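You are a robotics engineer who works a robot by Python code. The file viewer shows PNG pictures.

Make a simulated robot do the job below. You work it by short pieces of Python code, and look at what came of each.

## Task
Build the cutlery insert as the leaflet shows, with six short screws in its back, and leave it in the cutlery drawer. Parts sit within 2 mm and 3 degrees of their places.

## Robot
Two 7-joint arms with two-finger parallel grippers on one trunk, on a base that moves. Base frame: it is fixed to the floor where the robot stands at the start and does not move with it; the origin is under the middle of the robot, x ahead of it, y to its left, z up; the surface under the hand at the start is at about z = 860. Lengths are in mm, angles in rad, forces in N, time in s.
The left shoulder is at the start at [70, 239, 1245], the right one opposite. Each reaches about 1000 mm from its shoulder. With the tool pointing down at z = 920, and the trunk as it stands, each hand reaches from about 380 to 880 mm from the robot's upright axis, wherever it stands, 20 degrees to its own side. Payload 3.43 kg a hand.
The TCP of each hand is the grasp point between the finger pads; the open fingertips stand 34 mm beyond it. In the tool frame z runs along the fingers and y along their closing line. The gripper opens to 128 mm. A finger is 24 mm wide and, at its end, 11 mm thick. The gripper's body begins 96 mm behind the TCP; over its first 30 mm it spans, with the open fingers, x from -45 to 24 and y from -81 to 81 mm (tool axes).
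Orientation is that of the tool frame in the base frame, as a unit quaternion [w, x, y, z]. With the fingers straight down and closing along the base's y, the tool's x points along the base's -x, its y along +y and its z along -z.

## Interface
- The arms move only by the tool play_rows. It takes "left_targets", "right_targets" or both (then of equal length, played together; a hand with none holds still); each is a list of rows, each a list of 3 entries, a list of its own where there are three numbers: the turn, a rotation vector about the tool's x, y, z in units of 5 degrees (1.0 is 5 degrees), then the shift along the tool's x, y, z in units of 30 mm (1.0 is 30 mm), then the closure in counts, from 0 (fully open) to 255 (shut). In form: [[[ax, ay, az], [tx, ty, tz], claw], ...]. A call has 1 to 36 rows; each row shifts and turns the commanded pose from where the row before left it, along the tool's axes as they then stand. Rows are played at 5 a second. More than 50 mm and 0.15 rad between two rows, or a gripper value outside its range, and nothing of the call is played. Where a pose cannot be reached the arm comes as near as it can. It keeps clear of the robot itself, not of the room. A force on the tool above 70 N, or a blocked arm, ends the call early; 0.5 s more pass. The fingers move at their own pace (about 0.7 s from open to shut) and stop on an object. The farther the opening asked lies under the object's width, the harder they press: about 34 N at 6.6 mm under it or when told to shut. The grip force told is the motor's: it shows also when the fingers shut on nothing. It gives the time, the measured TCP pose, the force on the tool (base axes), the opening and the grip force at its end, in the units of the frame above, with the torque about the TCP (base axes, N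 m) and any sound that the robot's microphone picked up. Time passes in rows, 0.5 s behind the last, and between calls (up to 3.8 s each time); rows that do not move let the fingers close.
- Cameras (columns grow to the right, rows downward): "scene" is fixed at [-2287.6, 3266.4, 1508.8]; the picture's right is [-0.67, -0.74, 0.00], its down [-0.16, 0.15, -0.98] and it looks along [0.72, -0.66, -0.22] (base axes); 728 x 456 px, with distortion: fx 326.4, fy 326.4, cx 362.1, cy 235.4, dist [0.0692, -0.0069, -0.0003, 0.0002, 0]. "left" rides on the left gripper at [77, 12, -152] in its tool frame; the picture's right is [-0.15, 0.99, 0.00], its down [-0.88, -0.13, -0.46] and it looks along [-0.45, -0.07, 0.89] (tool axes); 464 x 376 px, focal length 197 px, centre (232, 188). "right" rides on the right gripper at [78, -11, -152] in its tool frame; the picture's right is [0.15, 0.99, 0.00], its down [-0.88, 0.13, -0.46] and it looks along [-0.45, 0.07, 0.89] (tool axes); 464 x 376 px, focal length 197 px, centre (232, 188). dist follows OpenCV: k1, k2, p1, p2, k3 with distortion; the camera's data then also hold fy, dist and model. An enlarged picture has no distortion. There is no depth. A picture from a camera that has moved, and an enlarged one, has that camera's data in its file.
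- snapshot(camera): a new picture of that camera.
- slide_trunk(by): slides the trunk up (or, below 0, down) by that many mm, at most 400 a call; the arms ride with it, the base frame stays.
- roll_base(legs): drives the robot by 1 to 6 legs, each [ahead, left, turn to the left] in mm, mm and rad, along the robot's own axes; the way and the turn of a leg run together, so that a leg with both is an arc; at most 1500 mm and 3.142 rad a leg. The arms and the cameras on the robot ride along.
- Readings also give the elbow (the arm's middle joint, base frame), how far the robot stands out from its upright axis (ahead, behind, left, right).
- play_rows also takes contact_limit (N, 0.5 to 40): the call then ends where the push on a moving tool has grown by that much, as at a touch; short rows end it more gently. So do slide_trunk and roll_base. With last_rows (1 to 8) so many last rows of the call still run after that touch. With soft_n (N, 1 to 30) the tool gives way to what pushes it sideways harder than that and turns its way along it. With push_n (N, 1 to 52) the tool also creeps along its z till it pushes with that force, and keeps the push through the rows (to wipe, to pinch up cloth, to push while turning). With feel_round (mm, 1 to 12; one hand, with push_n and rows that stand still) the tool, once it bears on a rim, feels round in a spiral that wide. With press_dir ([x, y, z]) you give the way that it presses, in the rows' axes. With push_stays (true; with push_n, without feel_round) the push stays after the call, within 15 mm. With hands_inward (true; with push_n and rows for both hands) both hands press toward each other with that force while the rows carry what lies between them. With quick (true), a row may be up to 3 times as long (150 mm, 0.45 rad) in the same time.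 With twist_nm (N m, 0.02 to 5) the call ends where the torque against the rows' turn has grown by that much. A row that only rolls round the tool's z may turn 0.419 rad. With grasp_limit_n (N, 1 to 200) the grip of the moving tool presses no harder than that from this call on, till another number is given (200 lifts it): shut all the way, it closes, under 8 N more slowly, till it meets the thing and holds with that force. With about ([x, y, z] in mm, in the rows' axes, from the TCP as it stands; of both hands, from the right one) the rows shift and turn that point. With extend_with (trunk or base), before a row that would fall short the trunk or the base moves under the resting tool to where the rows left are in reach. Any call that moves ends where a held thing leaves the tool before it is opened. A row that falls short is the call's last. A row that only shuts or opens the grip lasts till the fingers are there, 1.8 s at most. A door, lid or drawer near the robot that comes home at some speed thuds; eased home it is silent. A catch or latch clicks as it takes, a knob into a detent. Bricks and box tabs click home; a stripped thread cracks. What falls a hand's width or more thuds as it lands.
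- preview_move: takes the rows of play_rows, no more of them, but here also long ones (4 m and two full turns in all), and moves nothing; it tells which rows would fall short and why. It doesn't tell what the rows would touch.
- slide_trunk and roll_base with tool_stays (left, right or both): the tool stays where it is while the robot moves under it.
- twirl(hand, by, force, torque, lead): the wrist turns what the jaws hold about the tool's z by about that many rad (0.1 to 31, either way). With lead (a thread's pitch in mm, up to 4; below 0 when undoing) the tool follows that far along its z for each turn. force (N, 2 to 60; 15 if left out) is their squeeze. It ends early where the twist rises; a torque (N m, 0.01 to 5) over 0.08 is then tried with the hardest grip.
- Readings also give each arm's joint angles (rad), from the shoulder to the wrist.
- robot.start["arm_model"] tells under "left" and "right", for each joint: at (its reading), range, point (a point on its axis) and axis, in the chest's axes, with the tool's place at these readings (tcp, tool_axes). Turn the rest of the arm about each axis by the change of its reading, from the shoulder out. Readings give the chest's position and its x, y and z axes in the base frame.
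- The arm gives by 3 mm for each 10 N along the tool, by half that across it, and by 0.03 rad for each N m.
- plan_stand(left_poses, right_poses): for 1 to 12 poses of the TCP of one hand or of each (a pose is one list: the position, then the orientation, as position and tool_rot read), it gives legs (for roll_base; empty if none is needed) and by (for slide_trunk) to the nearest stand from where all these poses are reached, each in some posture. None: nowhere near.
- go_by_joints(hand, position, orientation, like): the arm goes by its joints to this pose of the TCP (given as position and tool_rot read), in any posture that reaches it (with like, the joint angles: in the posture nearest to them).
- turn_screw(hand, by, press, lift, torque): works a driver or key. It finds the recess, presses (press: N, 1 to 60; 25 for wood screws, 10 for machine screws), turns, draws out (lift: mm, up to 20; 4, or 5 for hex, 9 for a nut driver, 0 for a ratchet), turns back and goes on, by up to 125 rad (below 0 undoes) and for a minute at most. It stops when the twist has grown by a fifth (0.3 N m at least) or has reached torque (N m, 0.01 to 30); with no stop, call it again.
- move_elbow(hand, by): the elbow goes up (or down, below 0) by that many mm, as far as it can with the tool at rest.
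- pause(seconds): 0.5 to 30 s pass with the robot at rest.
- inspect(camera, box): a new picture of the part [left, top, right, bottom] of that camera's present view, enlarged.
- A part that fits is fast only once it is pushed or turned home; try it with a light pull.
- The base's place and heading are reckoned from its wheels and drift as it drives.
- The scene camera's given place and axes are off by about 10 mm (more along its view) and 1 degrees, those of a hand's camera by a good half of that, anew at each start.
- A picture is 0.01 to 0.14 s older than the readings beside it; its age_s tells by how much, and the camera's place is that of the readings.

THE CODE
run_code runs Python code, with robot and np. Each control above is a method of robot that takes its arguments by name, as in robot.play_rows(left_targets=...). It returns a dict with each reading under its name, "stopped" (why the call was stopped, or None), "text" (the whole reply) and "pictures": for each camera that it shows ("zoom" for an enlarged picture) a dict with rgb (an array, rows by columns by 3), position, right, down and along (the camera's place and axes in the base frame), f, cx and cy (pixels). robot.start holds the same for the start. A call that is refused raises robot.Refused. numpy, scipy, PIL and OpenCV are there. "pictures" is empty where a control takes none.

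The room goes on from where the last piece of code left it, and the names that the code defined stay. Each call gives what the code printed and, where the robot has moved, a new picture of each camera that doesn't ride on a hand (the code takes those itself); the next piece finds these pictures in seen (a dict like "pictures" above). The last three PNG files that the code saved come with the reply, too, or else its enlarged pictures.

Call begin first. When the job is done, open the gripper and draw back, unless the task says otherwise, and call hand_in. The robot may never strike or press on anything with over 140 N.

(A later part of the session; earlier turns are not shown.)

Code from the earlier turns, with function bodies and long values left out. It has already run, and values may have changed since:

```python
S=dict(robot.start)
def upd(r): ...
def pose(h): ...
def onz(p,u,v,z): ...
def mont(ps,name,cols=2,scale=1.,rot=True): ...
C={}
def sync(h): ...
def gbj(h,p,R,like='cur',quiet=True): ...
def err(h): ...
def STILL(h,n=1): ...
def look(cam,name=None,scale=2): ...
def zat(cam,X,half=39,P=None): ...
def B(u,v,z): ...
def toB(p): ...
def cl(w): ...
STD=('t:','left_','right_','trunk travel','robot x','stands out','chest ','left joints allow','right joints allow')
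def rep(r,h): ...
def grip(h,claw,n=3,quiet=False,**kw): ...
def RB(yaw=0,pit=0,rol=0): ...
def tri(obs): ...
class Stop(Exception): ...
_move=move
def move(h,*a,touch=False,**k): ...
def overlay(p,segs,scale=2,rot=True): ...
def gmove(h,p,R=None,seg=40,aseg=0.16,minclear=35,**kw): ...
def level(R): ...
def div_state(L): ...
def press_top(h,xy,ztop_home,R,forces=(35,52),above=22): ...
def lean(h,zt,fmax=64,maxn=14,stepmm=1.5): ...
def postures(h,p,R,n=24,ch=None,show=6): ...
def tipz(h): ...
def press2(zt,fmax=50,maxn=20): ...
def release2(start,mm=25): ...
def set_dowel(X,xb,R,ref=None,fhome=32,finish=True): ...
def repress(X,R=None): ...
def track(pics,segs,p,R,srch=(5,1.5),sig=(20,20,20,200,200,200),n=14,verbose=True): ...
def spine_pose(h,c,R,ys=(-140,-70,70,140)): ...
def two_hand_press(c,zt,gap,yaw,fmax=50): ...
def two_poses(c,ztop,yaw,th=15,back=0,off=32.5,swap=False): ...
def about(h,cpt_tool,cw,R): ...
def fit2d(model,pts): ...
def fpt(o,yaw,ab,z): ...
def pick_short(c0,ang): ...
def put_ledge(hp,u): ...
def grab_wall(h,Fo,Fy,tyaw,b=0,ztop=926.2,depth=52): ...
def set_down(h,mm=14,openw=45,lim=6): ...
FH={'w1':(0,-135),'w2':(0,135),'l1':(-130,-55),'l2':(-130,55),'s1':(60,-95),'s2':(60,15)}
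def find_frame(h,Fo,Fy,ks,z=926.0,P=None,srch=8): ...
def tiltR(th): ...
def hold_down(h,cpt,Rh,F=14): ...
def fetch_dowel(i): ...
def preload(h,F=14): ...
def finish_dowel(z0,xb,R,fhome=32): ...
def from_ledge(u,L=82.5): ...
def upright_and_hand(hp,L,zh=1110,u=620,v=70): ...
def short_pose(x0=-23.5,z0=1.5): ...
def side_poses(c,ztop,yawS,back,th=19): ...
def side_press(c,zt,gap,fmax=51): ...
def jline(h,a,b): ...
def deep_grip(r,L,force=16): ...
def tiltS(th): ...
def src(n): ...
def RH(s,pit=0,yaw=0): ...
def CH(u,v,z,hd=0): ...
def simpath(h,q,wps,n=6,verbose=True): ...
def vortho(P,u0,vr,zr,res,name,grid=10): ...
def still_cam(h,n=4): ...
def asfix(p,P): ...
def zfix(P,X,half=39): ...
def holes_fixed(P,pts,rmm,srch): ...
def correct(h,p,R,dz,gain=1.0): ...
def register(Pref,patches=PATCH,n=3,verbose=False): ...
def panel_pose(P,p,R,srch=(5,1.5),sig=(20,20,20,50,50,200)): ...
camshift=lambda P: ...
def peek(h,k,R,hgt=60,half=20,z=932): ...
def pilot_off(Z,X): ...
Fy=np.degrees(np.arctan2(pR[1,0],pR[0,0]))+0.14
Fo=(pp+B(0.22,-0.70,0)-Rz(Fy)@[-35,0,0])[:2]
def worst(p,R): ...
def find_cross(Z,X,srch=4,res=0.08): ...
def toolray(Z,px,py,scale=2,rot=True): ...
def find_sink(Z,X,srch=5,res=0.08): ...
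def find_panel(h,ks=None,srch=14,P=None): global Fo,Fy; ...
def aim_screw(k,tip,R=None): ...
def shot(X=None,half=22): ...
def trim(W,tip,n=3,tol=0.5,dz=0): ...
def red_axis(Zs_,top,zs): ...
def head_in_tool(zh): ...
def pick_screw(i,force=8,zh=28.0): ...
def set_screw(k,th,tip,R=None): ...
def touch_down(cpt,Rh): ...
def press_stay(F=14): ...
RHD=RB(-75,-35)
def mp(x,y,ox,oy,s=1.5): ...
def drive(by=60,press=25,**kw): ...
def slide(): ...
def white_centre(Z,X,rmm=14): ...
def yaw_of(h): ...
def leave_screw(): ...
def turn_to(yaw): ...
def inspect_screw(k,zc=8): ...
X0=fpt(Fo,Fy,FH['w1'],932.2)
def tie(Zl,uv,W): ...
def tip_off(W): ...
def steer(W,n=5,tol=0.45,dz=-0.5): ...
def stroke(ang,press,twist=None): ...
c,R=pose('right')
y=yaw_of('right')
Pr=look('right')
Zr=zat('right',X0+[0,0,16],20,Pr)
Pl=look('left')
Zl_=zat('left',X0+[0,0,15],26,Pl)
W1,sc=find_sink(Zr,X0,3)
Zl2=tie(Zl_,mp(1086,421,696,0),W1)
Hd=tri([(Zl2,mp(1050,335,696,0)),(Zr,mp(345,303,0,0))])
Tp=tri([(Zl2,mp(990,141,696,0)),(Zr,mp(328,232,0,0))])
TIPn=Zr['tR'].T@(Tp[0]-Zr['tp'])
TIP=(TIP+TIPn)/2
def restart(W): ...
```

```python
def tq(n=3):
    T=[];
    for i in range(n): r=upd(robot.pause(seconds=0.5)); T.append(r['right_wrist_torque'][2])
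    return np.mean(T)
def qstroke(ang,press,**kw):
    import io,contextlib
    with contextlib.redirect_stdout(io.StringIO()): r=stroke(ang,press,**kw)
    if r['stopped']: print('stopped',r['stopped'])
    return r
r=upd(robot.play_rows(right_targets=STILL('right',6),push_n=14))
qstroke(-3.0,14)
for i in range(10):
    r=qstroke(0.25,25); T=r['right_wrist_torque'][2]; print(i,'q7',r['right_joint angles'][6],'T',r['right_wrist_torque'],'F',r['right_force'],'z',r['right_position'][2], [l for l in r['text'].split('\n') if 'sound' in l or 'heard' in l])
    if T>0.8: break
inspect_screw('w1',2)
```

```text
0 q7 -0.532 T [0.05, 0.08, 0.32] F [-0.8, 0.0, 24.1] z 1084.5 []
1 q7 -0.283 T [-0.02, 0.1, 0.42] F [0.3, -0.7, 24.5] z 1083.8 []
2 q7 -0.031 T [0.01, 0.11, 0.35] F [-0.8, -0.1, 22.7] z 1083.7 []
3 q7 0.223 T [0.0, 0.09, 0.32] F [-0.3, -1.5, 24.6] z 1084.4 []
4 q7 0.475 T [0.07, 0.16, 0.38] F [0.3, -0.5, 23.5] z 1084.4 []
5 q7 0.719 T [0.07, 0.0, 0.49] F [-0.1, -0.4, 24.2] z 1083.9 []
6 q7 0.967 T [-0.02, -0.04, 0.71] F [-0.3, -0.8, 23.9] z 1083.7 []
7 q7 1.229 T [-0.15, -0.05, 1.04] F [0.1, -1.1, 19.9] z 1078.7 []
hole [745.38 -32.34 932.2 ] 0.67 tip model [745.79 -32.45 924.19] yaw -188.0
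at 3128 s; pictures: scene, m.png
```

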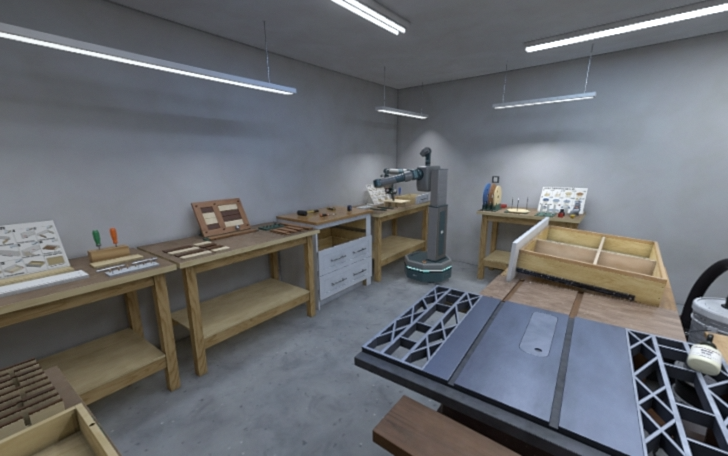

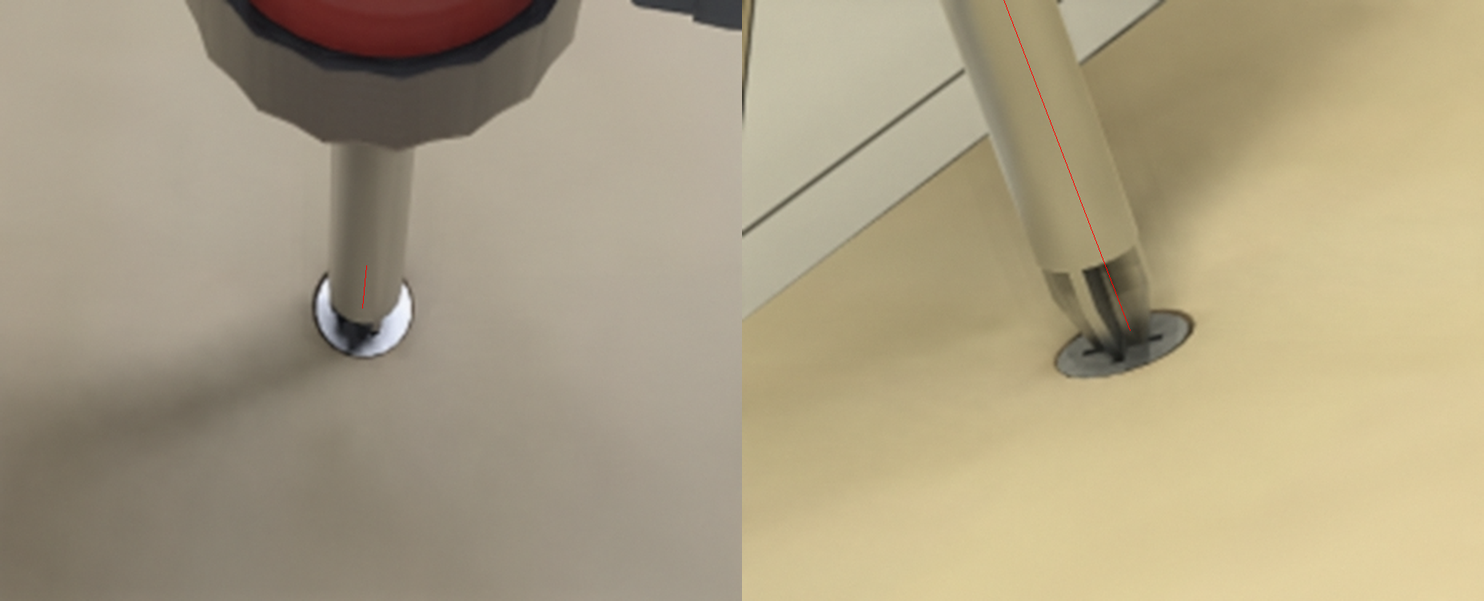

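```python
qstroke(-0.5,8); sync('right'); leave_screw(); slide()
turn_to(-100)
gmove('right',B(700,-170,1180),RB(-100)); gmove('right',B(580,-330,1220),RB(-100))
sync('left'); move('left',d=[0,0,20],R=RHD,step=4); move('left',d=[0,0,60],step=15)
gmove('left',B(700,150,1060),RB(0)); grip('left',cl(22),quiet=True)
th,sc,Zh=pick_screw(2)
def show_held(Zh,th): return overlay(Zh,[[Zh['tp']+Zh['tR']@[th[0],th[1],th[2]+z] for z in (0,20)]]+[[Zh['tp']+Zh['tR']@[th[0]+x,th[1]+y,th[2]+20] for x,y in 2*np.array([np.cos(np.linspace(0,6.3,20)),np.sin(np.linspace(0,6.3,20))]).T]],2)
mont([show_held(Zh,th)],'m.png',1)
```

```text
yaw -160.0 0.737
handle top in tool (if x=0) [  0.    -0.62 -41.48]
right clear (297, 'wallR') elbow [ 510. -447. 1353.]
right clear (148, 'wallR') elbow [ 381. -596. 1373.]
LARGE ERR
[left t=3145] p=[598.8, 101.7, 979.8] err=[-2.1  0.4 -7.4] [7. 8. 1.] F=[0.5, -0.6, -0.2] T=[-0.02, -0.03, -0.01] w=0.1 g=10.6
    stops so far: 1
LARGE ERR
[left t=3147] p=[601.2, 100.1, 1040.7] err=[ 0.3 -1.2 -6.5] [7. 8. 1.] F=[0.1, -0.3, 0.0] T=[0.03, 0.02, 0.0] w=0.1 g=10.8
    stops so far: 1
LARGE ERR
[left t=3148] p=[608.7, 117.2, 1042.0] err=[ 0.6 -2.1 -6.6] [ 7.  5. -4.] F=[0.6, -0.1, 0.1] T=[0.0, -0.02, 0.01] w=0.1 g=10.2
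    stops so far: 1
LARGE ERR
[left t=3149] p=[615.0, 136.7, 1043.6] err=[-0.3 -0.6 -6.4] [ 6.  8. -1.] F=[0.4, -1.3, 0.6] T=[0.03, 0.0, 0.03] w=0.1 g=10.4
    stops so far: 1
LARGE ERR
[left t=3150] p=[624.4, 154.7, 1045.2] err=[ 1.9 -0.7 -6.3] [ 4.  9. -4.] F=[-0.2, 0.5, 0.1] T=[-0.01, 0.01, -0.02] w=0.1 g=10.4
    stops so far: 1
LARGE ERR
[left t=3150] p=[629.6, 171.7, 1044.1] err=[-0.1 -1.7 -8.8] [6. 7. 0.] F=[0.6, -0.1, 0.4] T=[0.02, 0.02, -0.03] w=0.1 g=10.1
    stops so far: 1
LARGE ERR
[left t=3151] p=[638.0, 191.0, 1045.8] err=[ 1.1 -0.4 -8.5] [ 3. 10. -1.] F=[-0.1, 0.2, -0.5] T=[-0.04, 0.04, 0.01] w=0.1 g=10.3
    stops so far: 1
LARGE ERR
[left t=3152] p=[644.3, 209.0, 1047.5] err=[ 0.2 -0.4 -8.2] [10.  7. -2.] F=[-0.6, 1.1, -0.2] T=[-0.02, 0.0, -0.02] w=0.1 g=10.3
    stops so far: 1
LARGE ERR
[left t=3153] p=[651.7, 227.7, 1049.7] err=[ 0.4  0.3 -7.5] [ 7. 11. -4.] F=[0.6, 0.0, 0.8] T=[0.03, -0.02, 0.02] w=0.1 g=10.3
    stops so far: 1
LARGE ERR
[left t=3154] p=[659.5, 245.3, 1052.4] err=[ 1.1 -0.2 -6.2] [ 7.  7. -1.] F=[-0.3, -0.3, 0.6] T=[0.02, 0.0, 0.01] w=0.1 g=10.3
    stops so far: 1
LARGE ERR
[left t=3156] p=[666.2, 261.5, 1053.5] err=[ 0.6 -2.  -6.5] [ 1.  6. -4.] F=[0.0, -1.1, -0.7] T=[0.04, -0.01, 0.0] w=0.1 g=10.5
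    stops so far: 1
left clear (265, 'leaflet') elbow [ 546.  451. 1300.]
LARGE ERR
[left t=3158] p=[687.9, 284.7, 1043.5] err=[ 0.2 -2.  -6.5] [ 1. 10. -8.] F=[0.8, 0.2, 0.2] T=[-0.04, 0.04, 0.0] w=22.1 g=0.1
    stops so far: 1
LARGE ERR
[left t=3159] p=[710.5, 309.1, 1031.7] err=[ 0.8 -0.8 -8.3] [ 1. 10. -8.] F=[-0.1, -1.2, -0.6] T=[0.02, 0.02, 0.0] w=22.1 g=0.1
    stops so far: 1
LARGE ERR
[left t=3160] p=[730.3, 330.3, 1022.4] err=[-1.4 -2.8 -7.6] [ 3.  8. -8.] F=[-0.1, 0.2, 0.0] T=[-0.03, -0.04, 0.01] w=22.1 g=0.1
    stops so far: 1
LARGE ERR
[left t=3160] p=[753.5, 354.5, 1014.9] err=[-0.2 -1.8 -5.1] [ 1.  8. -8.] F=[-0.5, -0.4, -0.1] T=[-0.03, 0.0, 0.0] w=22.1 g=0.0
    stops so far: 1
LARGE ERR
[left t=3161] p=[775.6, 378.8, 1004.6] err=[-0.1 -0.7 -5.4] [ 3.  8. -6.] F=[-1.3, 0.5, 0.2] T=[0.0, 0.03, -0.03] w=22.1 g=0.0
    stops so far: 1
left clear (213, 'leaflet') elbow [ 549.  436. 1284.]
LARGE ERR
[left t=3164] p=[775.6, 377.5, 922.1] err=[-0.1 -2.  -5.9] [ 6.  4. -2.] F=[0.38, -0.16, -0.21] T=[-0.05, 0.05, 0.01] w=22.1 g=0.0
    stops so far: 1
cross [827.8  247.28 882.8 ] score 0.95 in tool [-1.2   2.02 39.44]
LARGE ERR
[left t=3166] p=[778.0, 379.9, 906.1] err=[ 1.5 -2.2 -5.2] [ 5.  8. -4.] F=[0.11, -0.45, -0.03] T=[0.01, 0.03, 0.0] w=14.8 g=0.1
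    stops so far: 1
  in tool [ 1.38 -0.07 22.94] 0.96
LARGE ERR
[left t=3167] p=[775.0, 379.6, 909.9] err=[-0.4 -2.6 -5.5] [ 7. 11. -4.] F=[0.16, -0.22, 0.25] T=[0.0, -0.02, 0.0] w=14.8 g=0.1
    stops so far: 1
  in tool [ 0.22 -0.39 26.51] 0.96
LARGE ERR
[left t=3168] p=[775.4, 380.0, 910.1] err=[ 0.2 -2.2 -6.5] [ 7. 11. -4.] F=[0.17, 0.2, 0.09] T=[-0.01, -0.01, -0.03] w=14.8 g=0.0
    stops so far: 1
  in tool [-0.18 -0.49 27.27] 0.96
[left t=3170] p=[775.6, 379.5, 910.1] err=[ 0.4 -2.7 -6.5] [ 5. 10. -4.] F=[-0.02, 0.08, 0.29] T=[0.01, 0.01, -0.03] w=6.4 g=23.7
    stops so far: 1
LARGE ERR
[left t=3172] p=[776.3, 379.3, 922.5] err=[ 1.1 -2.9 -8.1] [ 7. 13. -6.] F=[0.5, -0.1, 0.4] T=[0.03, 0.0, 0.01] w=6.4 g=24.0
    stops so far: 1
LARGE ERR
[left t=3173] p=[776.1, 378.7, 953.8] err=[ 0.9 -3.5 -6.8] [ 7. 11. -6.] F=[-0.3, -0.5, -0.2] T=[-0.04, -0.04, 0.02] w=6.4 g=24.0
    stops so far: 1
head in tool [-2.000e-02 -2.200e-01  2.728e+01] 0.63
at 3173 s; pictures: scene, m.png
```

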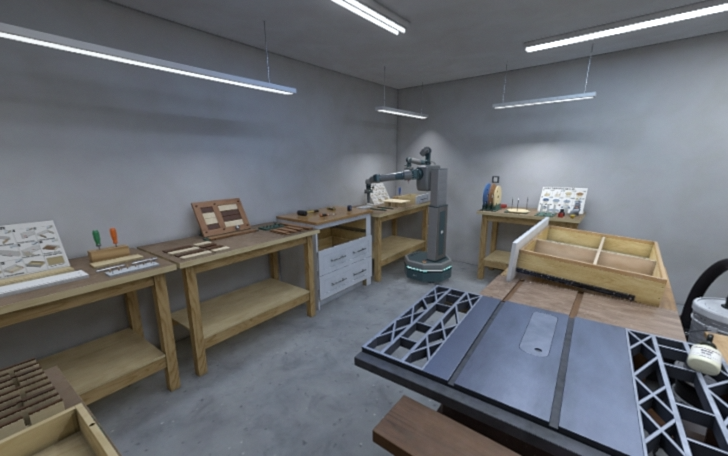

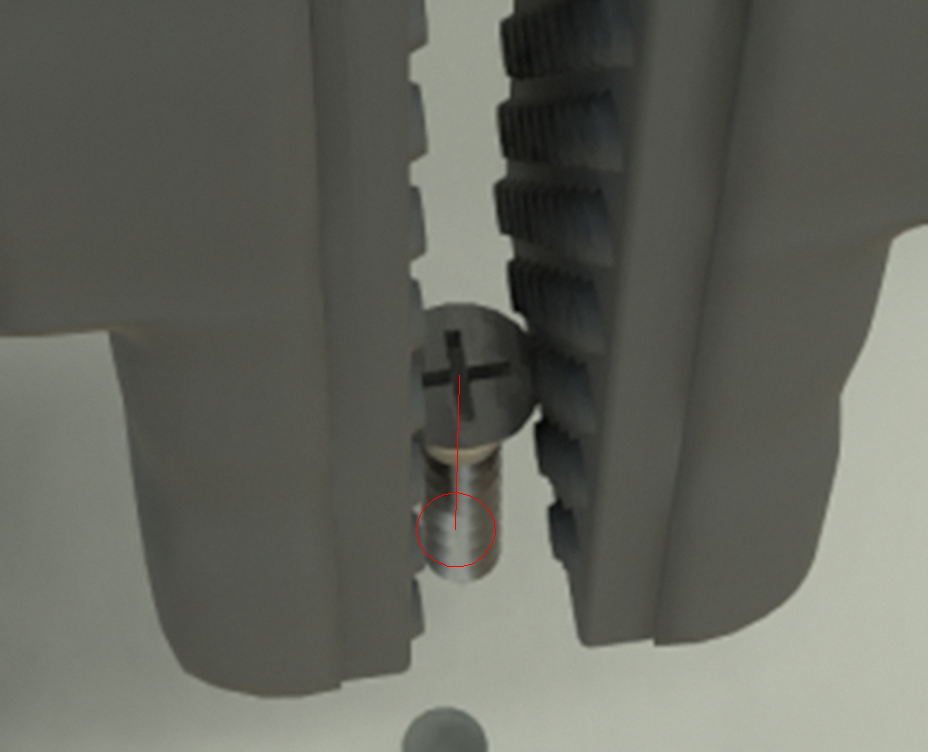

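```python
gbj('left',C['left'][0]+[0,0,20],RB(0)); print(err('left'))
Z0,Z1=set_screw('l1',th,(0.7,-0.45))
gmove('left',B(720,100,1050),RB(0))
th,sc,Zh=pick_screw(3)
mont([Z0,Z1,show_held(Zh,th).resize((464,376))],'m.png',3,1.1)
```

```text
(array([0.3, 1.2, 0.4]), array([-0.,  2., -6.]))
left clear (275, 'leaflet') elbow [ 604.  173. 1298.]
hole [ 665.47 -162.46  932.2 ] 0.93 in tool [ 1.31 -0.1  83.22]
  hole in tool [ 1.56 -1.72 54.13]
  hole in tool [ 0.07 -0.19 52.62]
  hole in tool [ 0.37 -0.24 52.3 ]
[left t=3195] p=[682.4, -48.9, 975.4] err=[-0.6  0.9  0. ] [ 0.  0. -4.] F=[0.4, 0.4, -0.5] T=[0.01, 0.0, 0.0] w=6.4 g=23.7
    stops so far: 1
    stopped in row 12 (left hand): the force on the tool changed by as much as was asked; the commanded pose now lies on the row's line, as far along as the tool got
head above panel 15.9 [ 0.4  0.4 -0.5]
  mean [ 0.74 -0.07  0.  ]
[left t=3197] p=[684.5, -49.3, 975.1] err=[0.9 0.6 0. ] [-0.  2. -4.] F=[-1.9, 0.5, -1.0] T=[0.03, 0.03, 0.0] w=6.4 g=23.8
    stops so far: 1
    stopped in row 5 (left hand): the force on the tool changed by as much as was asked; the commanded pose now lies on the row's line, as far along as the tool got
head above panel 15.6 [-1.9  0.5 -1. ]
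  mean [-1.13  0.93 -0.9 ]
[left t=3200] p=[683.5, -50.5, 974.0] err=[ 0.4 -1.   0. ] [ 2. -2. -4.] F=[1.3, 0.3, 0.9] T=[0.0, -0.05, -0.02] w=6.4 g=24.3
    stops so far: 1
    stopped in row 5 (left hand): the force on the tool changed by as much as was asked; the commanded pose now lies on the row's line, as far along as the tool got
head above panel 14.5 [1.3 0.3 0.9]
stands: head-hole [ 1.5 -0.1 13. ] 0.97 0.72
left clear (234, 'leaflet') elbow [ 568.  404. 1297.]
left clear (226, 'wallB') elbow [ 537.  460. 1278.]
cross [827.66 286.57 882.8 ] score 0.94 in tool [ 1.11  0.41 46.15]
  in tool [-0.66 -0.06 28.47] 0.96
  in tool [ 0.31 -0.56 27.81] 0.96
[left t=3225] p=[768.5, 420.9, 911.4] err=[0.4 1.1 0.5] [ 0. -2.  4.] F=[-0.07, -0.25, 0.35] T=[0.02, 0.02, -0.02] w=7.2 g=8.4
    stops so far: 1
head in tool [ 1.58 -0.29 27.81] 0.54
at 3228 s; pictures: scene, m.png
```

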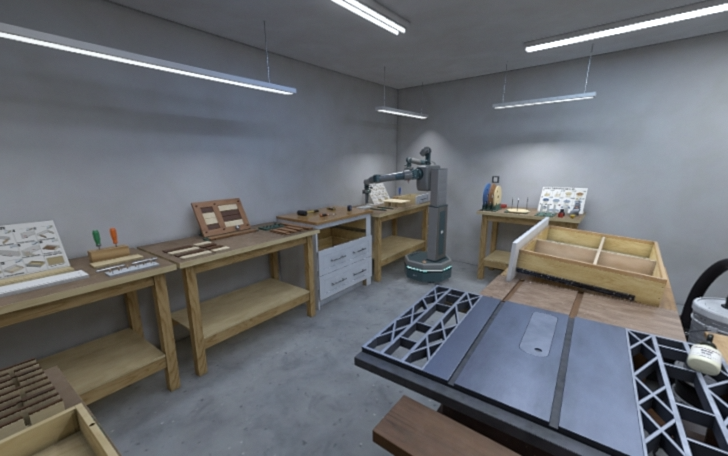

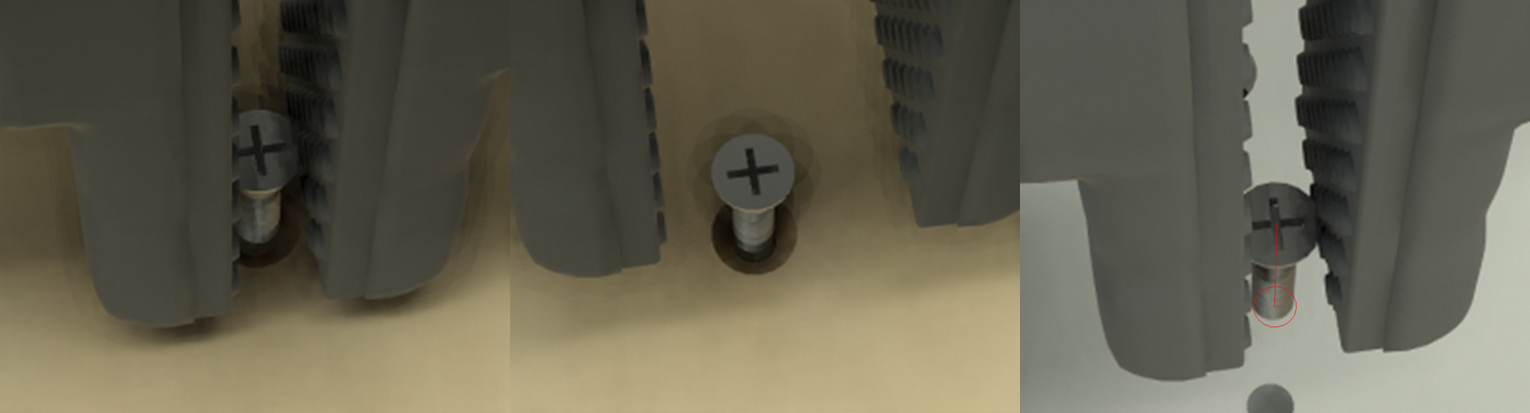

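```python
Z0,Z1=set_screw('l2',th,(0.9,-0.15))
gmove('left',B(700,100,1050),RB(0))
th,sc,Zh=pick_screw(4)
mont([Z0,Z1,show_held(Zh,th).resize((464,376))],'m.png',3,1.1)
```

```text
left clear (314, 'leaflet') elbow [ 605.  176. 1297.]
hole [ 555.55 -162.42  932.2 ] 0.92 in tool [-0.46 -0.35 83.19]
  hole in tool [ 2.57  1.91 52.67]
  hole in tool [ 1.45 -2.51 51.58]
  hole in tool [-0.3  -0.2  51.77]
[left t=3252] p=[575.1, -67.0, 975.0] err=[-1.   1.3  0. ] [ 0. -2.  4.] F=[0.0, -0.9, 0.3] T=[-0.02, -0.04, -0.01] w=7.4 g=9.4
    stops so far: 1
    stopped in row 13 (left hand): the force on the tool changed by as much as was asked; the commanded pose now lies on the row's line, as far along as the tool got
head above panel 15.0 [ 0.  -0.9  0.3]
  mean [ 0.29 -1.32 -0.06]
[left t=3254] p=[575.6, -67.2, 974.8] err=[-0.7  1.7  0. ] [2. 0. 4.] F=[0.4, -0.3, -1.1] T=[0.04, -0.04, -0.02] w=7.4 g=8.8
    stops so far: 1
    stopped in row 4 (left hand): the force on the tool changed by as much as was asked; the commanded pose now lies on the row's line, as far along as the tool got
head above panel 14.8 [ 0.4 -0.3 -1.1]
stands: head-hole [ 1.   0.1 13. ] 0.96 0.69
left clear (251, 'leaflet') elbow [ 560.  414. 1296.]
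left clear (232, 'wallB') elbow [ 520.  482. 1281.]
cross [826.56 327.46 882.8 ] score 0.95 in tool [-0.42  0.51 45.35]
  in tool [ 0.77  0.93 29.24] 0.95
  in tool [-0.61 -0.81 28.32] 0.96
  in tool [ 0.94 -0.59 26.74] 0.96
[left t=3283] p=[760.5, 460.0, 910.9] err=[-0.8  0.6 -0.2] [2. 4. 4.] F=[0.04, -0.05, 0.42] T=[-0.02, -0.04, -0.02] w=6.9 g=17.1
    stops so far: 1
head in tool [ 1.5  -0.05 26.75] 0.59
at 3286 s; pictures: scene, m.png
```

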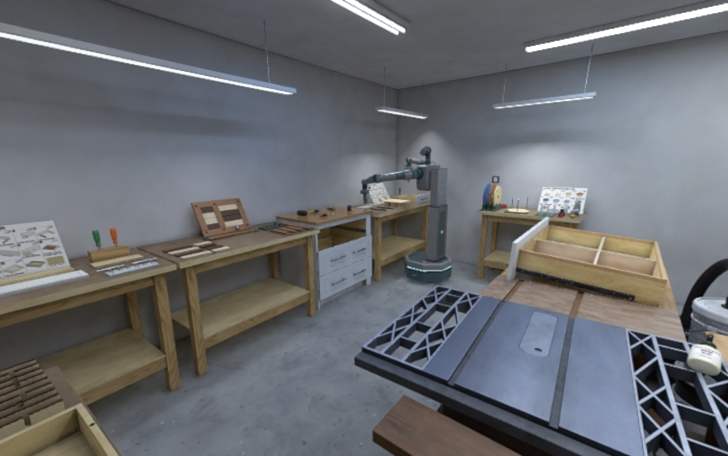

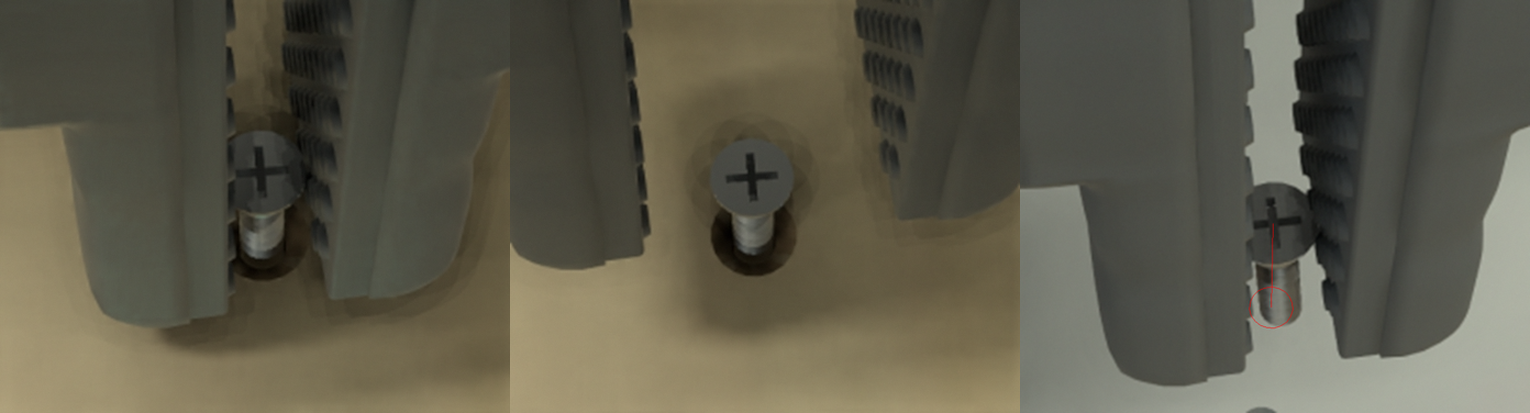

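```python
Z0,Z1=set_screw('s1',th,(1.1,-0.6))
gmove('left',B(740,200,1050),RB(0))
th,sc,Zh=pick_screw(5)
mont([Z0,Z1,show_held(Zh,th).resize((464,376))],'m.png',3,1.1)
```

```text
left clear (242, 'leaflet') elbow [ 589.  349. 1302.]
hole [705.63  28.2  932.2 ] 0.94 in tool [ 1.23 -1.19 83.93]
  hole in tool [-2.2   0.74 52.47]
  hole in tool [ 1.41 -0.56 52.18]
[left t=3304] p=[694.0, 145.5, 974.8] err=[-0.1 -0.4  0. ] [4. 4. 2.] F=[-1.2, -0.2, -0.8] T=[0.0, 0.02, -0.01] w=6.8 g=18.4
    stops so far: 1
    stopped in row 15 (left hand): the force on the tool changed by as much as was asked; the commanded pose now lies on the row's line, as far along as the tool got
head above panel 15.9 [-1.2 -0.2 -0.8]
  mean [-1.06  0.25 -0.51]
[left t=3306] p=[692.4, 145.3, 974.9] err=[-1.1 -0.7  0. ] [2. 2. 2.] F=[0.5, -1.6, 0.4] T=[-0.06, -0.05, -0.03] w=6.8 g=17.8
    stops so far: 1
    stopped in row 3 (left hand): the force on the tool changed by as much as was asked; the commanded pose now lies on the row's line, as far along as the tool got
head above panel 16.0 [ 0.5 -1.6  0.4]
  mean [ 0.36 -1.7  -0.21]
[left t=3309] p=[693.0, 145.3, 975.2] err=[-0.6 -0.1  0. ] [2. 4. 4.] F=[-0.5, -0.3, -0.6] T=[0.03, 0.03, -0.04] w=6.8 g=18.1
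    stops so far: 1
    stopped in row 3 (left hand): the force on the tool changed by as much as was asked; the commanded pose now lies on the row's line, as far along as the tool got
head above panel 16.3 [-0.5 -0.3 -0.6]
  mean [0.6  0.09 0.07]
[left t=3311] p=[693.1, 145.7, 974.6] err=[-1.1  0.2  0. ] [4. 2. 2.] F=[-1.1, -1.8, 0.7] T=[-0.04, 0.07, 0.03] w=6.8 g=17.5
    stops so far: 1
    stopped in row 4 (left hand): the force on the tool changed by as much as was asked; the commanded pose now lies on the row's line, as far along as the tool got
head above panel 15.7 [-1.1 -1.8  0.7]
  mean [-1.03 -0.38 -0.15]
[left t=3313] p=[693.1, 145.4, 974.6] err=[-0.6  0.1  0. ] [6. 2. 0.] F=[-1.5, 0.9, -0.4] T=[0.04, 0.05, 0.0] w=6.8 g=18.1
    stops so far: 1
    stopped in row 2 (left hand): the force on the tool changed by as much as was asked; the commanded pose now lies on the row's line, as far along as the tool got
head above panel 15.7 [-1.5  0.9 -0.4]
  mean [-1.03  0.58 -0.06]
stands: head-hole [ 2.2  0.4 13. ] 0.95 0.73
left clear (256, 'leaflet') elbow [ 531.  470. 1305.]
left clear (232, 'wallB') elbow [ 509.  495. 1280.]
cross [825.78 366.83 882.8 ] score 0.94 in tool [ 0.37  3.   45.17]
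  in tool [-0.35 -1.42 30.24] 0.96
  in tool [-0.32 -0.15 26.72] 0.96
  in tool [-0.57 -0.58 28.41] 0.96
[left t=3337] p=[754.0, 499.2, 911.2] err=[-0.8 -0.9  0.7] [-6.  3.  2.] F=[-0.31, -0.42, 0.42] T=[0.0, 0.02, 0.0] w=7.0 g=11.2
    stops so far: 1
head in tool [ 0.38 -0.22 28.41] 0.57
at 3340 s; pictures: scene, m.png
```

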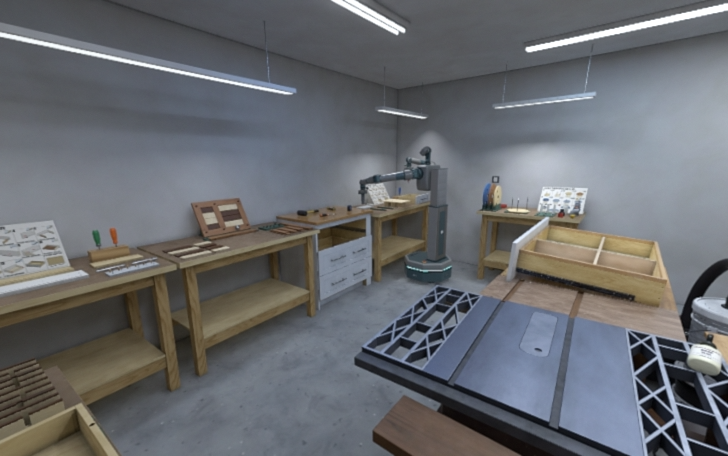

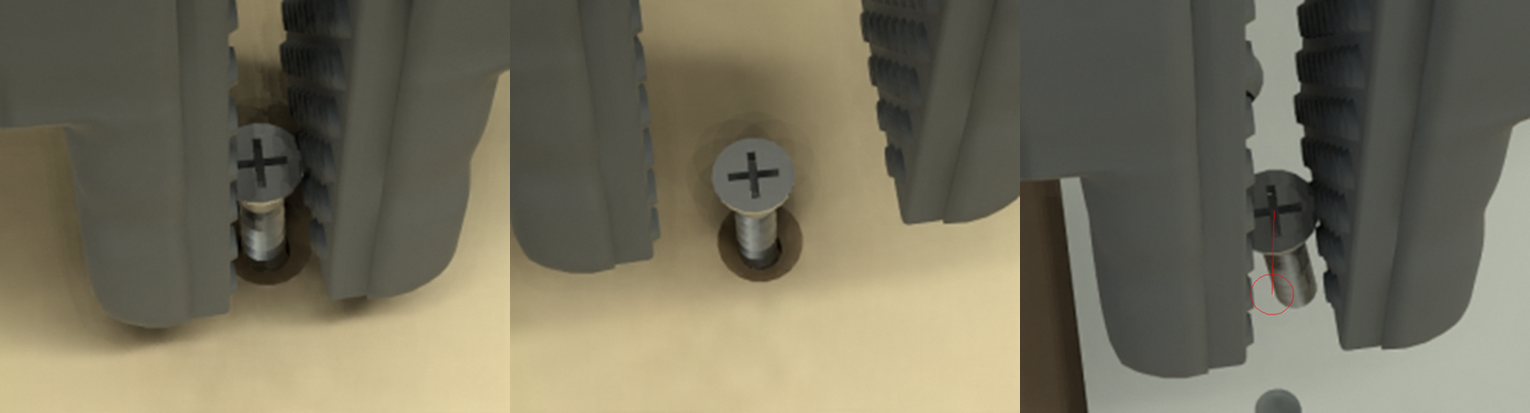

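```python
Z0,Z1=set_screw('s2',th,(0.0,-2.1))
gmove('left',B(640,60,1120),RB(0),claw=cl(60)); move('left',hold=2)
Pl=look('left')
mont([Z0,Z1,Pl],'m.png',3,1.1)
find_panel('left',P=Pl,srch=5)
```

```text
left clear (337, 'leaflet') elbow [ 579.  370. 1284.]
hole [595.55  27.93 932.2 ] 0.84 in tool [-2.79 -0.11 85.51]
  hole in tool [ 2.58 -4.49 55.23]
  hole in tool [ 0.1  -2.11 54.52]
[left t=3360] p=[582.7, 127.3, 979.2] err=[ 0.1 -0.8  0. ] [-2.  2.  0.] F=[-0.3, 0.1, 0.6] T=[0.03, -0.03, 0.02] w=7.0 g=10.9
    stops so far: 1
    stopped in row 13 (left hand): the force on the tool changed by as much as was asked; the commanded pose now lies on the row's line, as far along as the tool got
head above panel 18.6 [-0.3  0.1  0.6]
  mean [-0.17  0.25  0.25]
[left t=3362] p=[583.2, 126.8, 978.8] err=[ 0.6 -1.3  0. ] [-2.  2.  0.] F=[0.5, 0.0, 0.0] T=[0.0, 0.01, -0.01] w=6.7 g=11.4
    stops so far: 1
    stopped in row 4 (left hand): the force on the tool changed by as much as was asked; the commanded pose now lies on the row's line, as far along as the tool got
head above panel 18.2 [0.5 0.  0. ]
  mean [-0.12  0.25 -0.1 ]
[left t=3364] p=[580.7, 128.2, 975.2] err=[-1.9  0.1  0. ] [-0.  2.  0.] F=[-0.2, 1.5, -0.8] T=[0.1, 0.01, 0.05] w=6.7 g=11.3
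    stops so far: 1
    stopped in row 5 (left hand): the force on the tool changed by as much as was asked; the commanded pose now lies on the row's line, as far along as the tool got
head above panel 14.6 [-0.2  1.5 -0.8]
stands: head-hole [-1.2  0.5 13. ] 0.95 0.66
left clear (334, 'leaflet') elbow [ 572.  388. 1318.]
w1 [750.9 -35.9 932.2] 0.49; w2 [476.4 -30.6 932.2] 0.62; l1 [ 666.  -161.1  932.2] 0.87; l2 [ 555.9 -160.5  932.2] 0.87; s1 [706.5  28.8 932.2] 0.94; s2 [596.4  29.1 932.2] 0.24; 
panel [612.62 -31.63   0.  ] yaw 89.31 res 3.33
Traceback (most recent call last):
  File "code195", line 5, in <module>
    find_panel('left',P=Pl,srch=5)
    ~~~~~~~~~~^^^^^^^^^^^^^^^^^^^^
  File "code154", line 16, in find_panel
    else: raise Stop('bad fit')
          ^^^^^^^^^^^^^^^^^^^^^
Stop: bad fit
at 3371 s; pictures: scene, m.png
```

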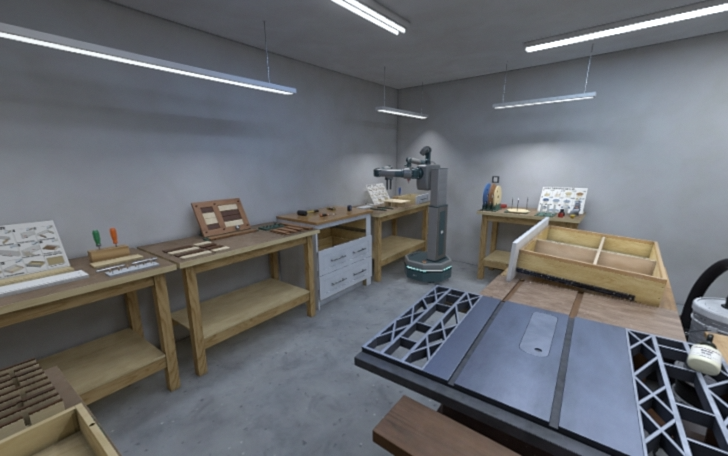

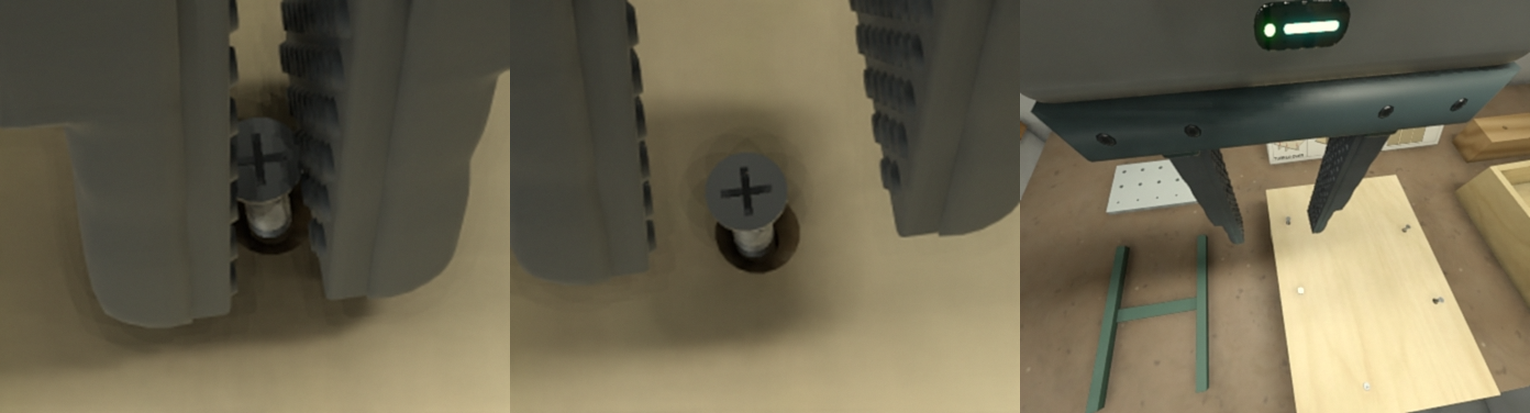

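```python
touch_down(B(635,-25,932.2),RHD); press_stay(14)
TIP=np.array([1.8,-0.4,149.0])
gmove('right',B(700,-130,1150),RB(-100)); move('right',hold=2)
X=fpt(Fo,Fy,FH['w1'],932.2); P=look('right'); Z=zat('right',X,22,P); w,sc,an=find_cross(Z,X,3); print('w1 recess',an,sc); BL=(-an+160)%90; print('blade in tool',BL)
k='l2'; X0=fpt(Fo,Fy,FH[k],932.2)
gmove('right',X0+[0,0,70]-RB(-100)@TIP,RB(-100)); 
y=yaw_of('right')+np.degrees(S['right_joint angles'][6]+2.2); move('right',R=RB(y-70),astep=0.14); move('right',R=RB(y),astep=0.14)
move('right',X0+[0,0,32]-RB(y)@TIP,step=6,hold=3); print(y,S['right_joint angles'])
Pr=look('right'); Zr=zat('right',X0+[0,0,20],20,Pr); Pl=look('left'); Zl_=zat('left',X0+[0,0,18],22,Pl); slide()
mont([Zr,Zl_,Pr,Pl],'m.png',2,1.5)
```

```text
left clear (295, 'bench') elbow [ 533.  448. 1225.]
[left t=3386] p=[624.2, 91.7, 966.0] err=[-1.4  1.   0. ] [2. 1. 1.] F=[-0.6, 0.3, 0.3] T=[-0.04, -0.01, -0.02] w=0.3 g=0.1
    stops so far: 1
    stopped in row 15 (left hand): the force on the tool changed by as much as was asked; the commanded pose now lies on the row's line, as far along as the tool got
[633.8 -23.7 932.8]
[left t=3387] p=[624.0, 91.2, 965.8] err=[-1.6  0.5 -0.2] [-5. -9.  3.] F=[-0.89, 1.86, 12.98] T=[-0.05, -0.04, 0.0] w=0.3 g=0.0
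    stops so far: 1
right clear (300, 'drawer') elbow [ 523. -422. 1354.]
w1 recess 65.0 0.8288745
blade in tool 5.0
right clear (246, 'wallR') elbow [ 481. -497. 1357.]
29.54575747907913 [1.548, 0.559, -1.415, 2.121, -1.511, 1.71, -2.183]
handle top in tool (if x=0) [  0.    -0.63 -41.35]
at 3405 s; pictures: scene, m.png
```

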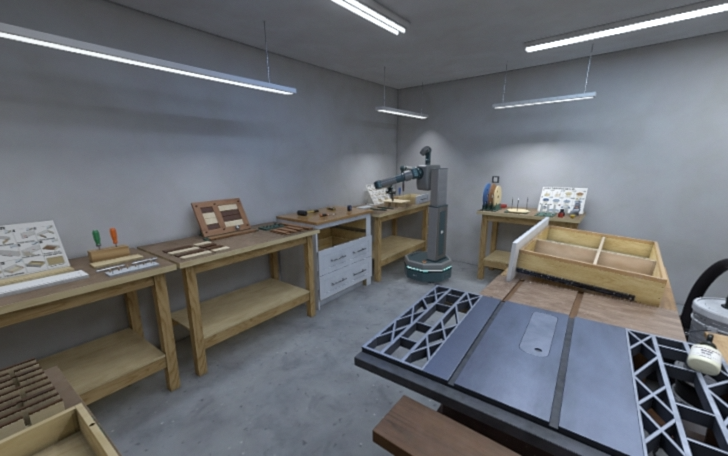

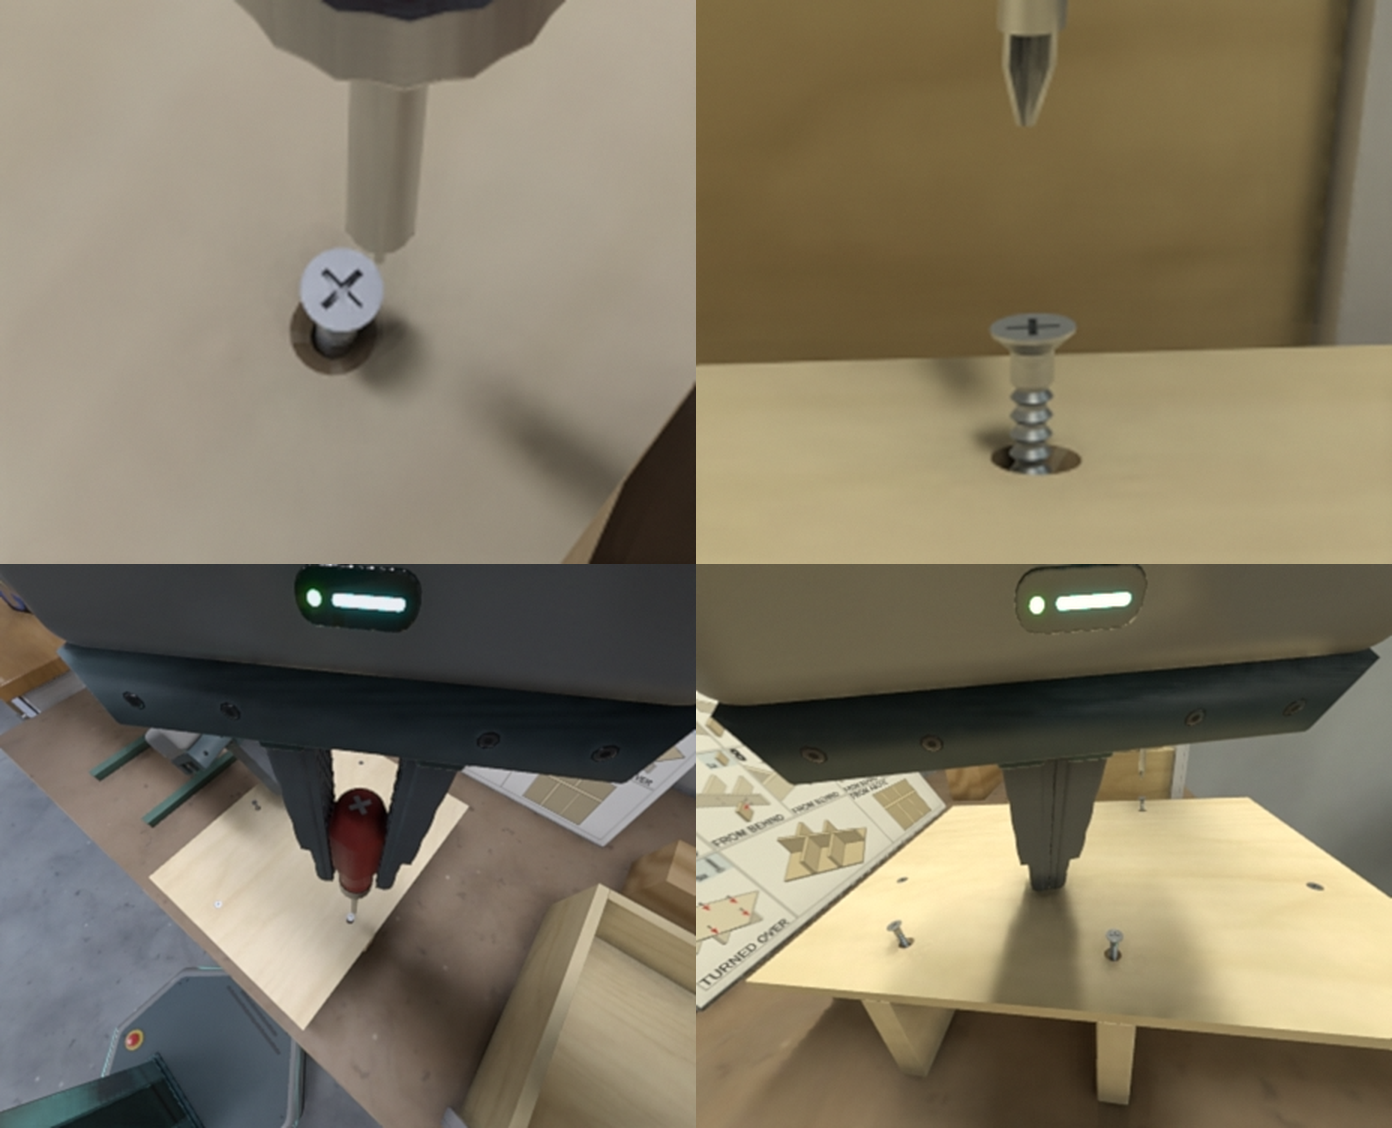

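```python
W1,sc=find_sink(Zr,X0,3); print(toB(W1).round(2),sc,toB(onz(Zr,*mp(333,331,0,0),932.2)).round(2))
Zl2=tie(Zl_,mp(1036,459,696,0),W1)
Hd=tri([(Zl2,mp(1033,326,696,0)),(Zr,mp(342,289,0,0))]); print('head - hole',toB(Hd[0]-W1).round(2),Hd[1])
Tp=tri([(Zl2,mp(1026,124,696,0)),(Zr,mp(380,248,0,0))]); TIP=Zr['tR'].T@(Tp[0]-Zr['tp']); print('tip - hole',toB(Tp[0]-W1).round(2),Tp[1],'in tool',TIP.round(2))
def seat(k):
    global W1
    X0=fpt(Fo,Fy,FH[k],932.2)
    P=look('right'); Z=zat('right',X0+[0,0,10],20,P); W1,s1=find_sink(Z,X0,3); H,s2,an=find_cross(Z,W1+[0,0,13.2],4); ho=H-W1
    print('hole',toB(W1).round(1),'%.2f'%s1,'head',toB(ho).round(2),'%.2f'%s2,'recess',an)
    if s1<0.4 or s2<0.6: raise Stop('screw not found')
    y0=yaw_of('right'); q7=S['right_joint angles'][6]
    c=[(-an-BL)%90+90*j for j in range(-5,4)]; c=[y for y in c if q7-np.radians(y-y0)>-2.75]; y=max(c); R=RB(y)
    n=max(1,int(np.ceil(abs(y-y0)/70)))
    for i in range(1,n+1): Ri=RB(y0+(y-y0)*i/n); move('right',H+[0,0,14]-Ri@TIP,Ri,astep=0.12)
    move('right',H+[0,0,4]-R@TIP,R,step=3,hold=3)
    for i in range(5):
        d=ho-tip_off(W1); d[2]=0
        if np.linalg.norm(d)<0.55: break
        move('right',d=d*0.65,hold=2)
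    r=_move('right',d=[0,0,-11],step=0.6,contact_limit=4); t=tip_off(W1); print('bit depth %.1f'%(13.2-t[2]),'q7',S['right_joint angles'][6]); return 13.2-t[2]
dep=seat('l2'); inspect_screw('l2')
```

```text
[ 554.51 -161.22  932.2 ] 0.6008288 [ 554.64 -161.09  932.2 ]
left view shifted by [-0.68  0.29 -0.45]
head - hole [ 1.26  0.09 13.51] [0.09 0.09]
tip - hole [ 2.71 -2.88 32.15] [0.11 0.11] in tool [  1.9   -0.48 147.66]
hole [ 554.5 -161.2  932.2] 0.61 head [ 1.42  0.06 13.2 ] 0.84 recess 5.0
tip - hole [ 0.82 -1.4  13.85] 0.53
tip - hole [ 3.21 -0.75 12.65] 0.56
tip - hole [ 1.58  0.31 14.32] 0.56
[right t=3413] p=[577.5, -67.8, 1090.4] err=[ 1.7 -2.4  0. ] [-2.  6. -3.] F=[-0.2, -0.2, -0.7] T=[-0.03, 0.02, -0.03] w=26.6 g=34.4
    stops so far: 1
    stopped in row 11 (right hand): the force on the tool changed by as much as was asked; the commanded pose now lies on the row's line, as far along as the tool got
tip - hole [ 1.13 -0.23 10.73] 0.64
bit depth 2.5 q7 -1.501
hole [ 554.67 -161.86  932.2 ] 0.66 tip model [ 555.82 -162.15  942.93] yaw -10.0
at 3413 s; pictures: scene, m.png
```

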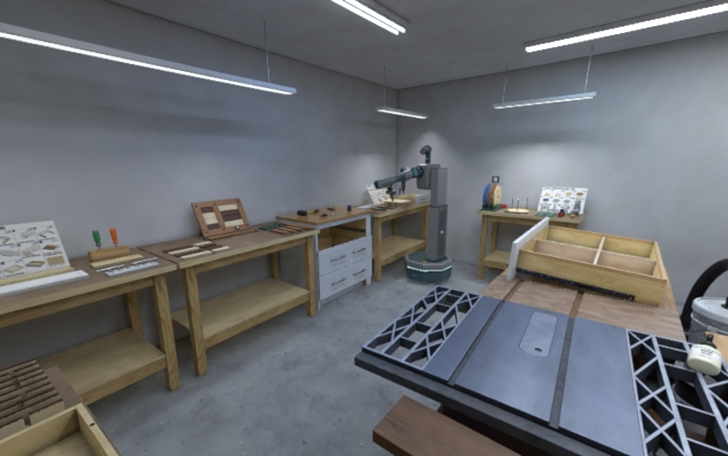

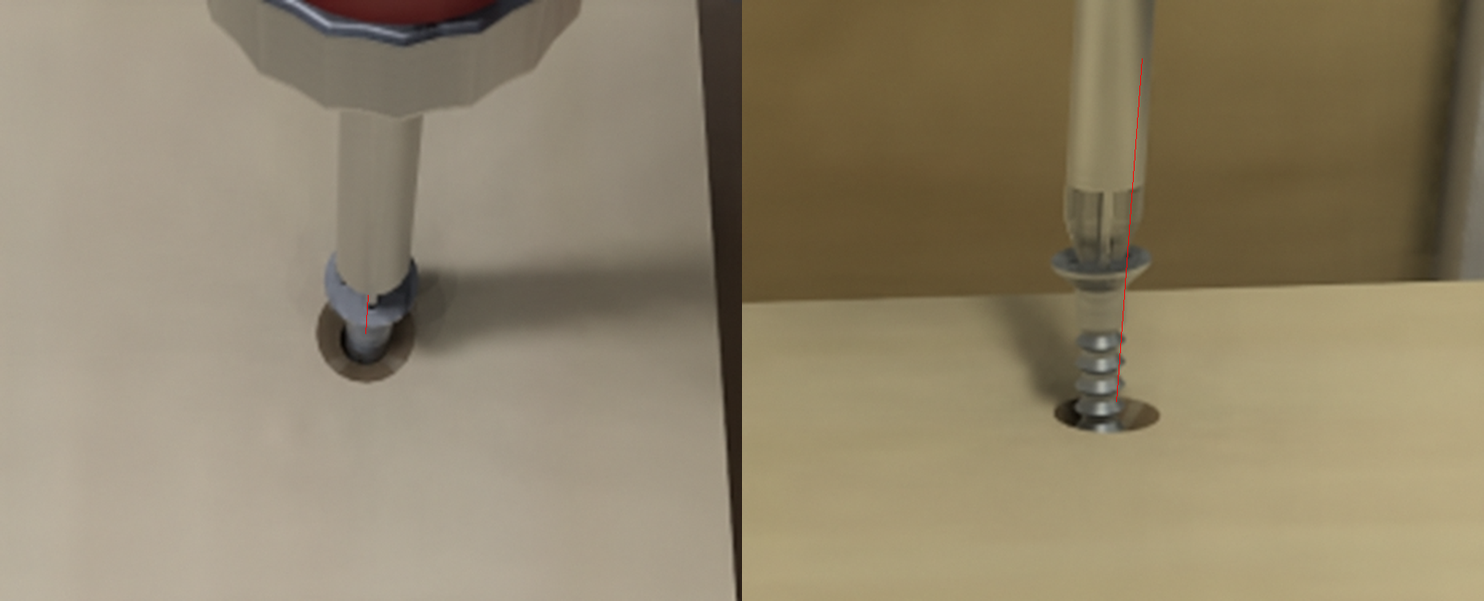

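```python
def snd(r): return [l for l in r['text'].split('\n') if not l.startswith(STD) and 'stops so far' not in l and 'still pressing' not in l]
def ratchet(total,upto,press=22):
    while total<upto-0.05:
        q7=S['right_joint angles'][6]
        if q7>1.2: qstroke(max(-4.9,-2.6-q7),12); q7=S['right_joint angles'][6]
        a=min(4.9,2.45-q7,upto-total); r=qstroke(a,press,twist_nm=0.7); a=S['right_joint angles'][6]-q7; total+=a
        c,R=pose('right'); print('total %.1f'%total,'tip z %.1f'%((c+R@TIP)[2]-932.2),'T',r['right_wrist_torque'],'F',r['right_force'],snd(r))
        if r['stopped']: break
        if np.hypot(*r['right_force'][:2])>3.5: raise Stop('side force')
    return total
def finish(total,press=22,goal=0.68):
    q7=S['right_joint angles'][6]
    if q7>-2: qstroke(max(-4.9,-2.6-q7),12)
    out=[]
    for i in range(40):
        if S['right_joint angles'][6]>2.5: qstroke(-4.0,12)
        r=qstroke(0.2,press); total+=0.2; T=r['right_wrist_torque'][2]; out.append(T)
        if snd(r): print(snd(r))
        if T>goal or r['stopped']: break
    print('total %.1f'%total,out); return total
steer(W1)
r=upd(robot.play_rows(right_targets=STILL('right',8),push_n=16)); rep(r,'right'); tip_off(W1)
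tot=ratchet(0,13.5); tip_off(W1)
inspect_screw('l2')
```

```text
tip - hole [ 1.13 -0.23 10.73] 0.64
tip - hole [ 0.87 -0.46 11.21] 0.65
tip - hole [ 0.43 -0.07 10.07] 0.68
F [0.65, -0.02, 1.63]
[right t=3416] p=[576.9, -66.6, 1089.4] err=[ 2.6 -1.4  0. ] [-2.  8. -3.] F=[0.51, -0.3, 12.89] T=[-0.03, 0.07, -0.02] w=26.6 g=33.9
    stops so far: 1
tip - hole [-0.14  0.8   9.6 ] 0.63
Traceback (most recent call last):
  File "code198", line 23, in <module>
    tot=ratchet(0,13.5); tip_off(W1)
  File "code198", line 6, in ratchet
    a=min(4.9,2.45-q7,upto-total); r=qstroke(a,press,twist_nm=0.7); a=S['right_joint angles'][6]-q7; total+=a
                                     ~~~~~~~^^^^^^^^^^^^^^^^^^^^^^
  File "code190", line 7, in qstroke
    with contextlib.redirect_stdout(io.StringIO()): r=stroke(ang,press,**kw)
                                                      ~~~~~~^^^^^^^^^^^^^^^^
TypeError: stroke() got an unexpected keyword argument 'twist_nm'
at 3416 s; pictures: scene, 4290_zoom.png, 4293_zoom.png, 4296_zoom.png
```

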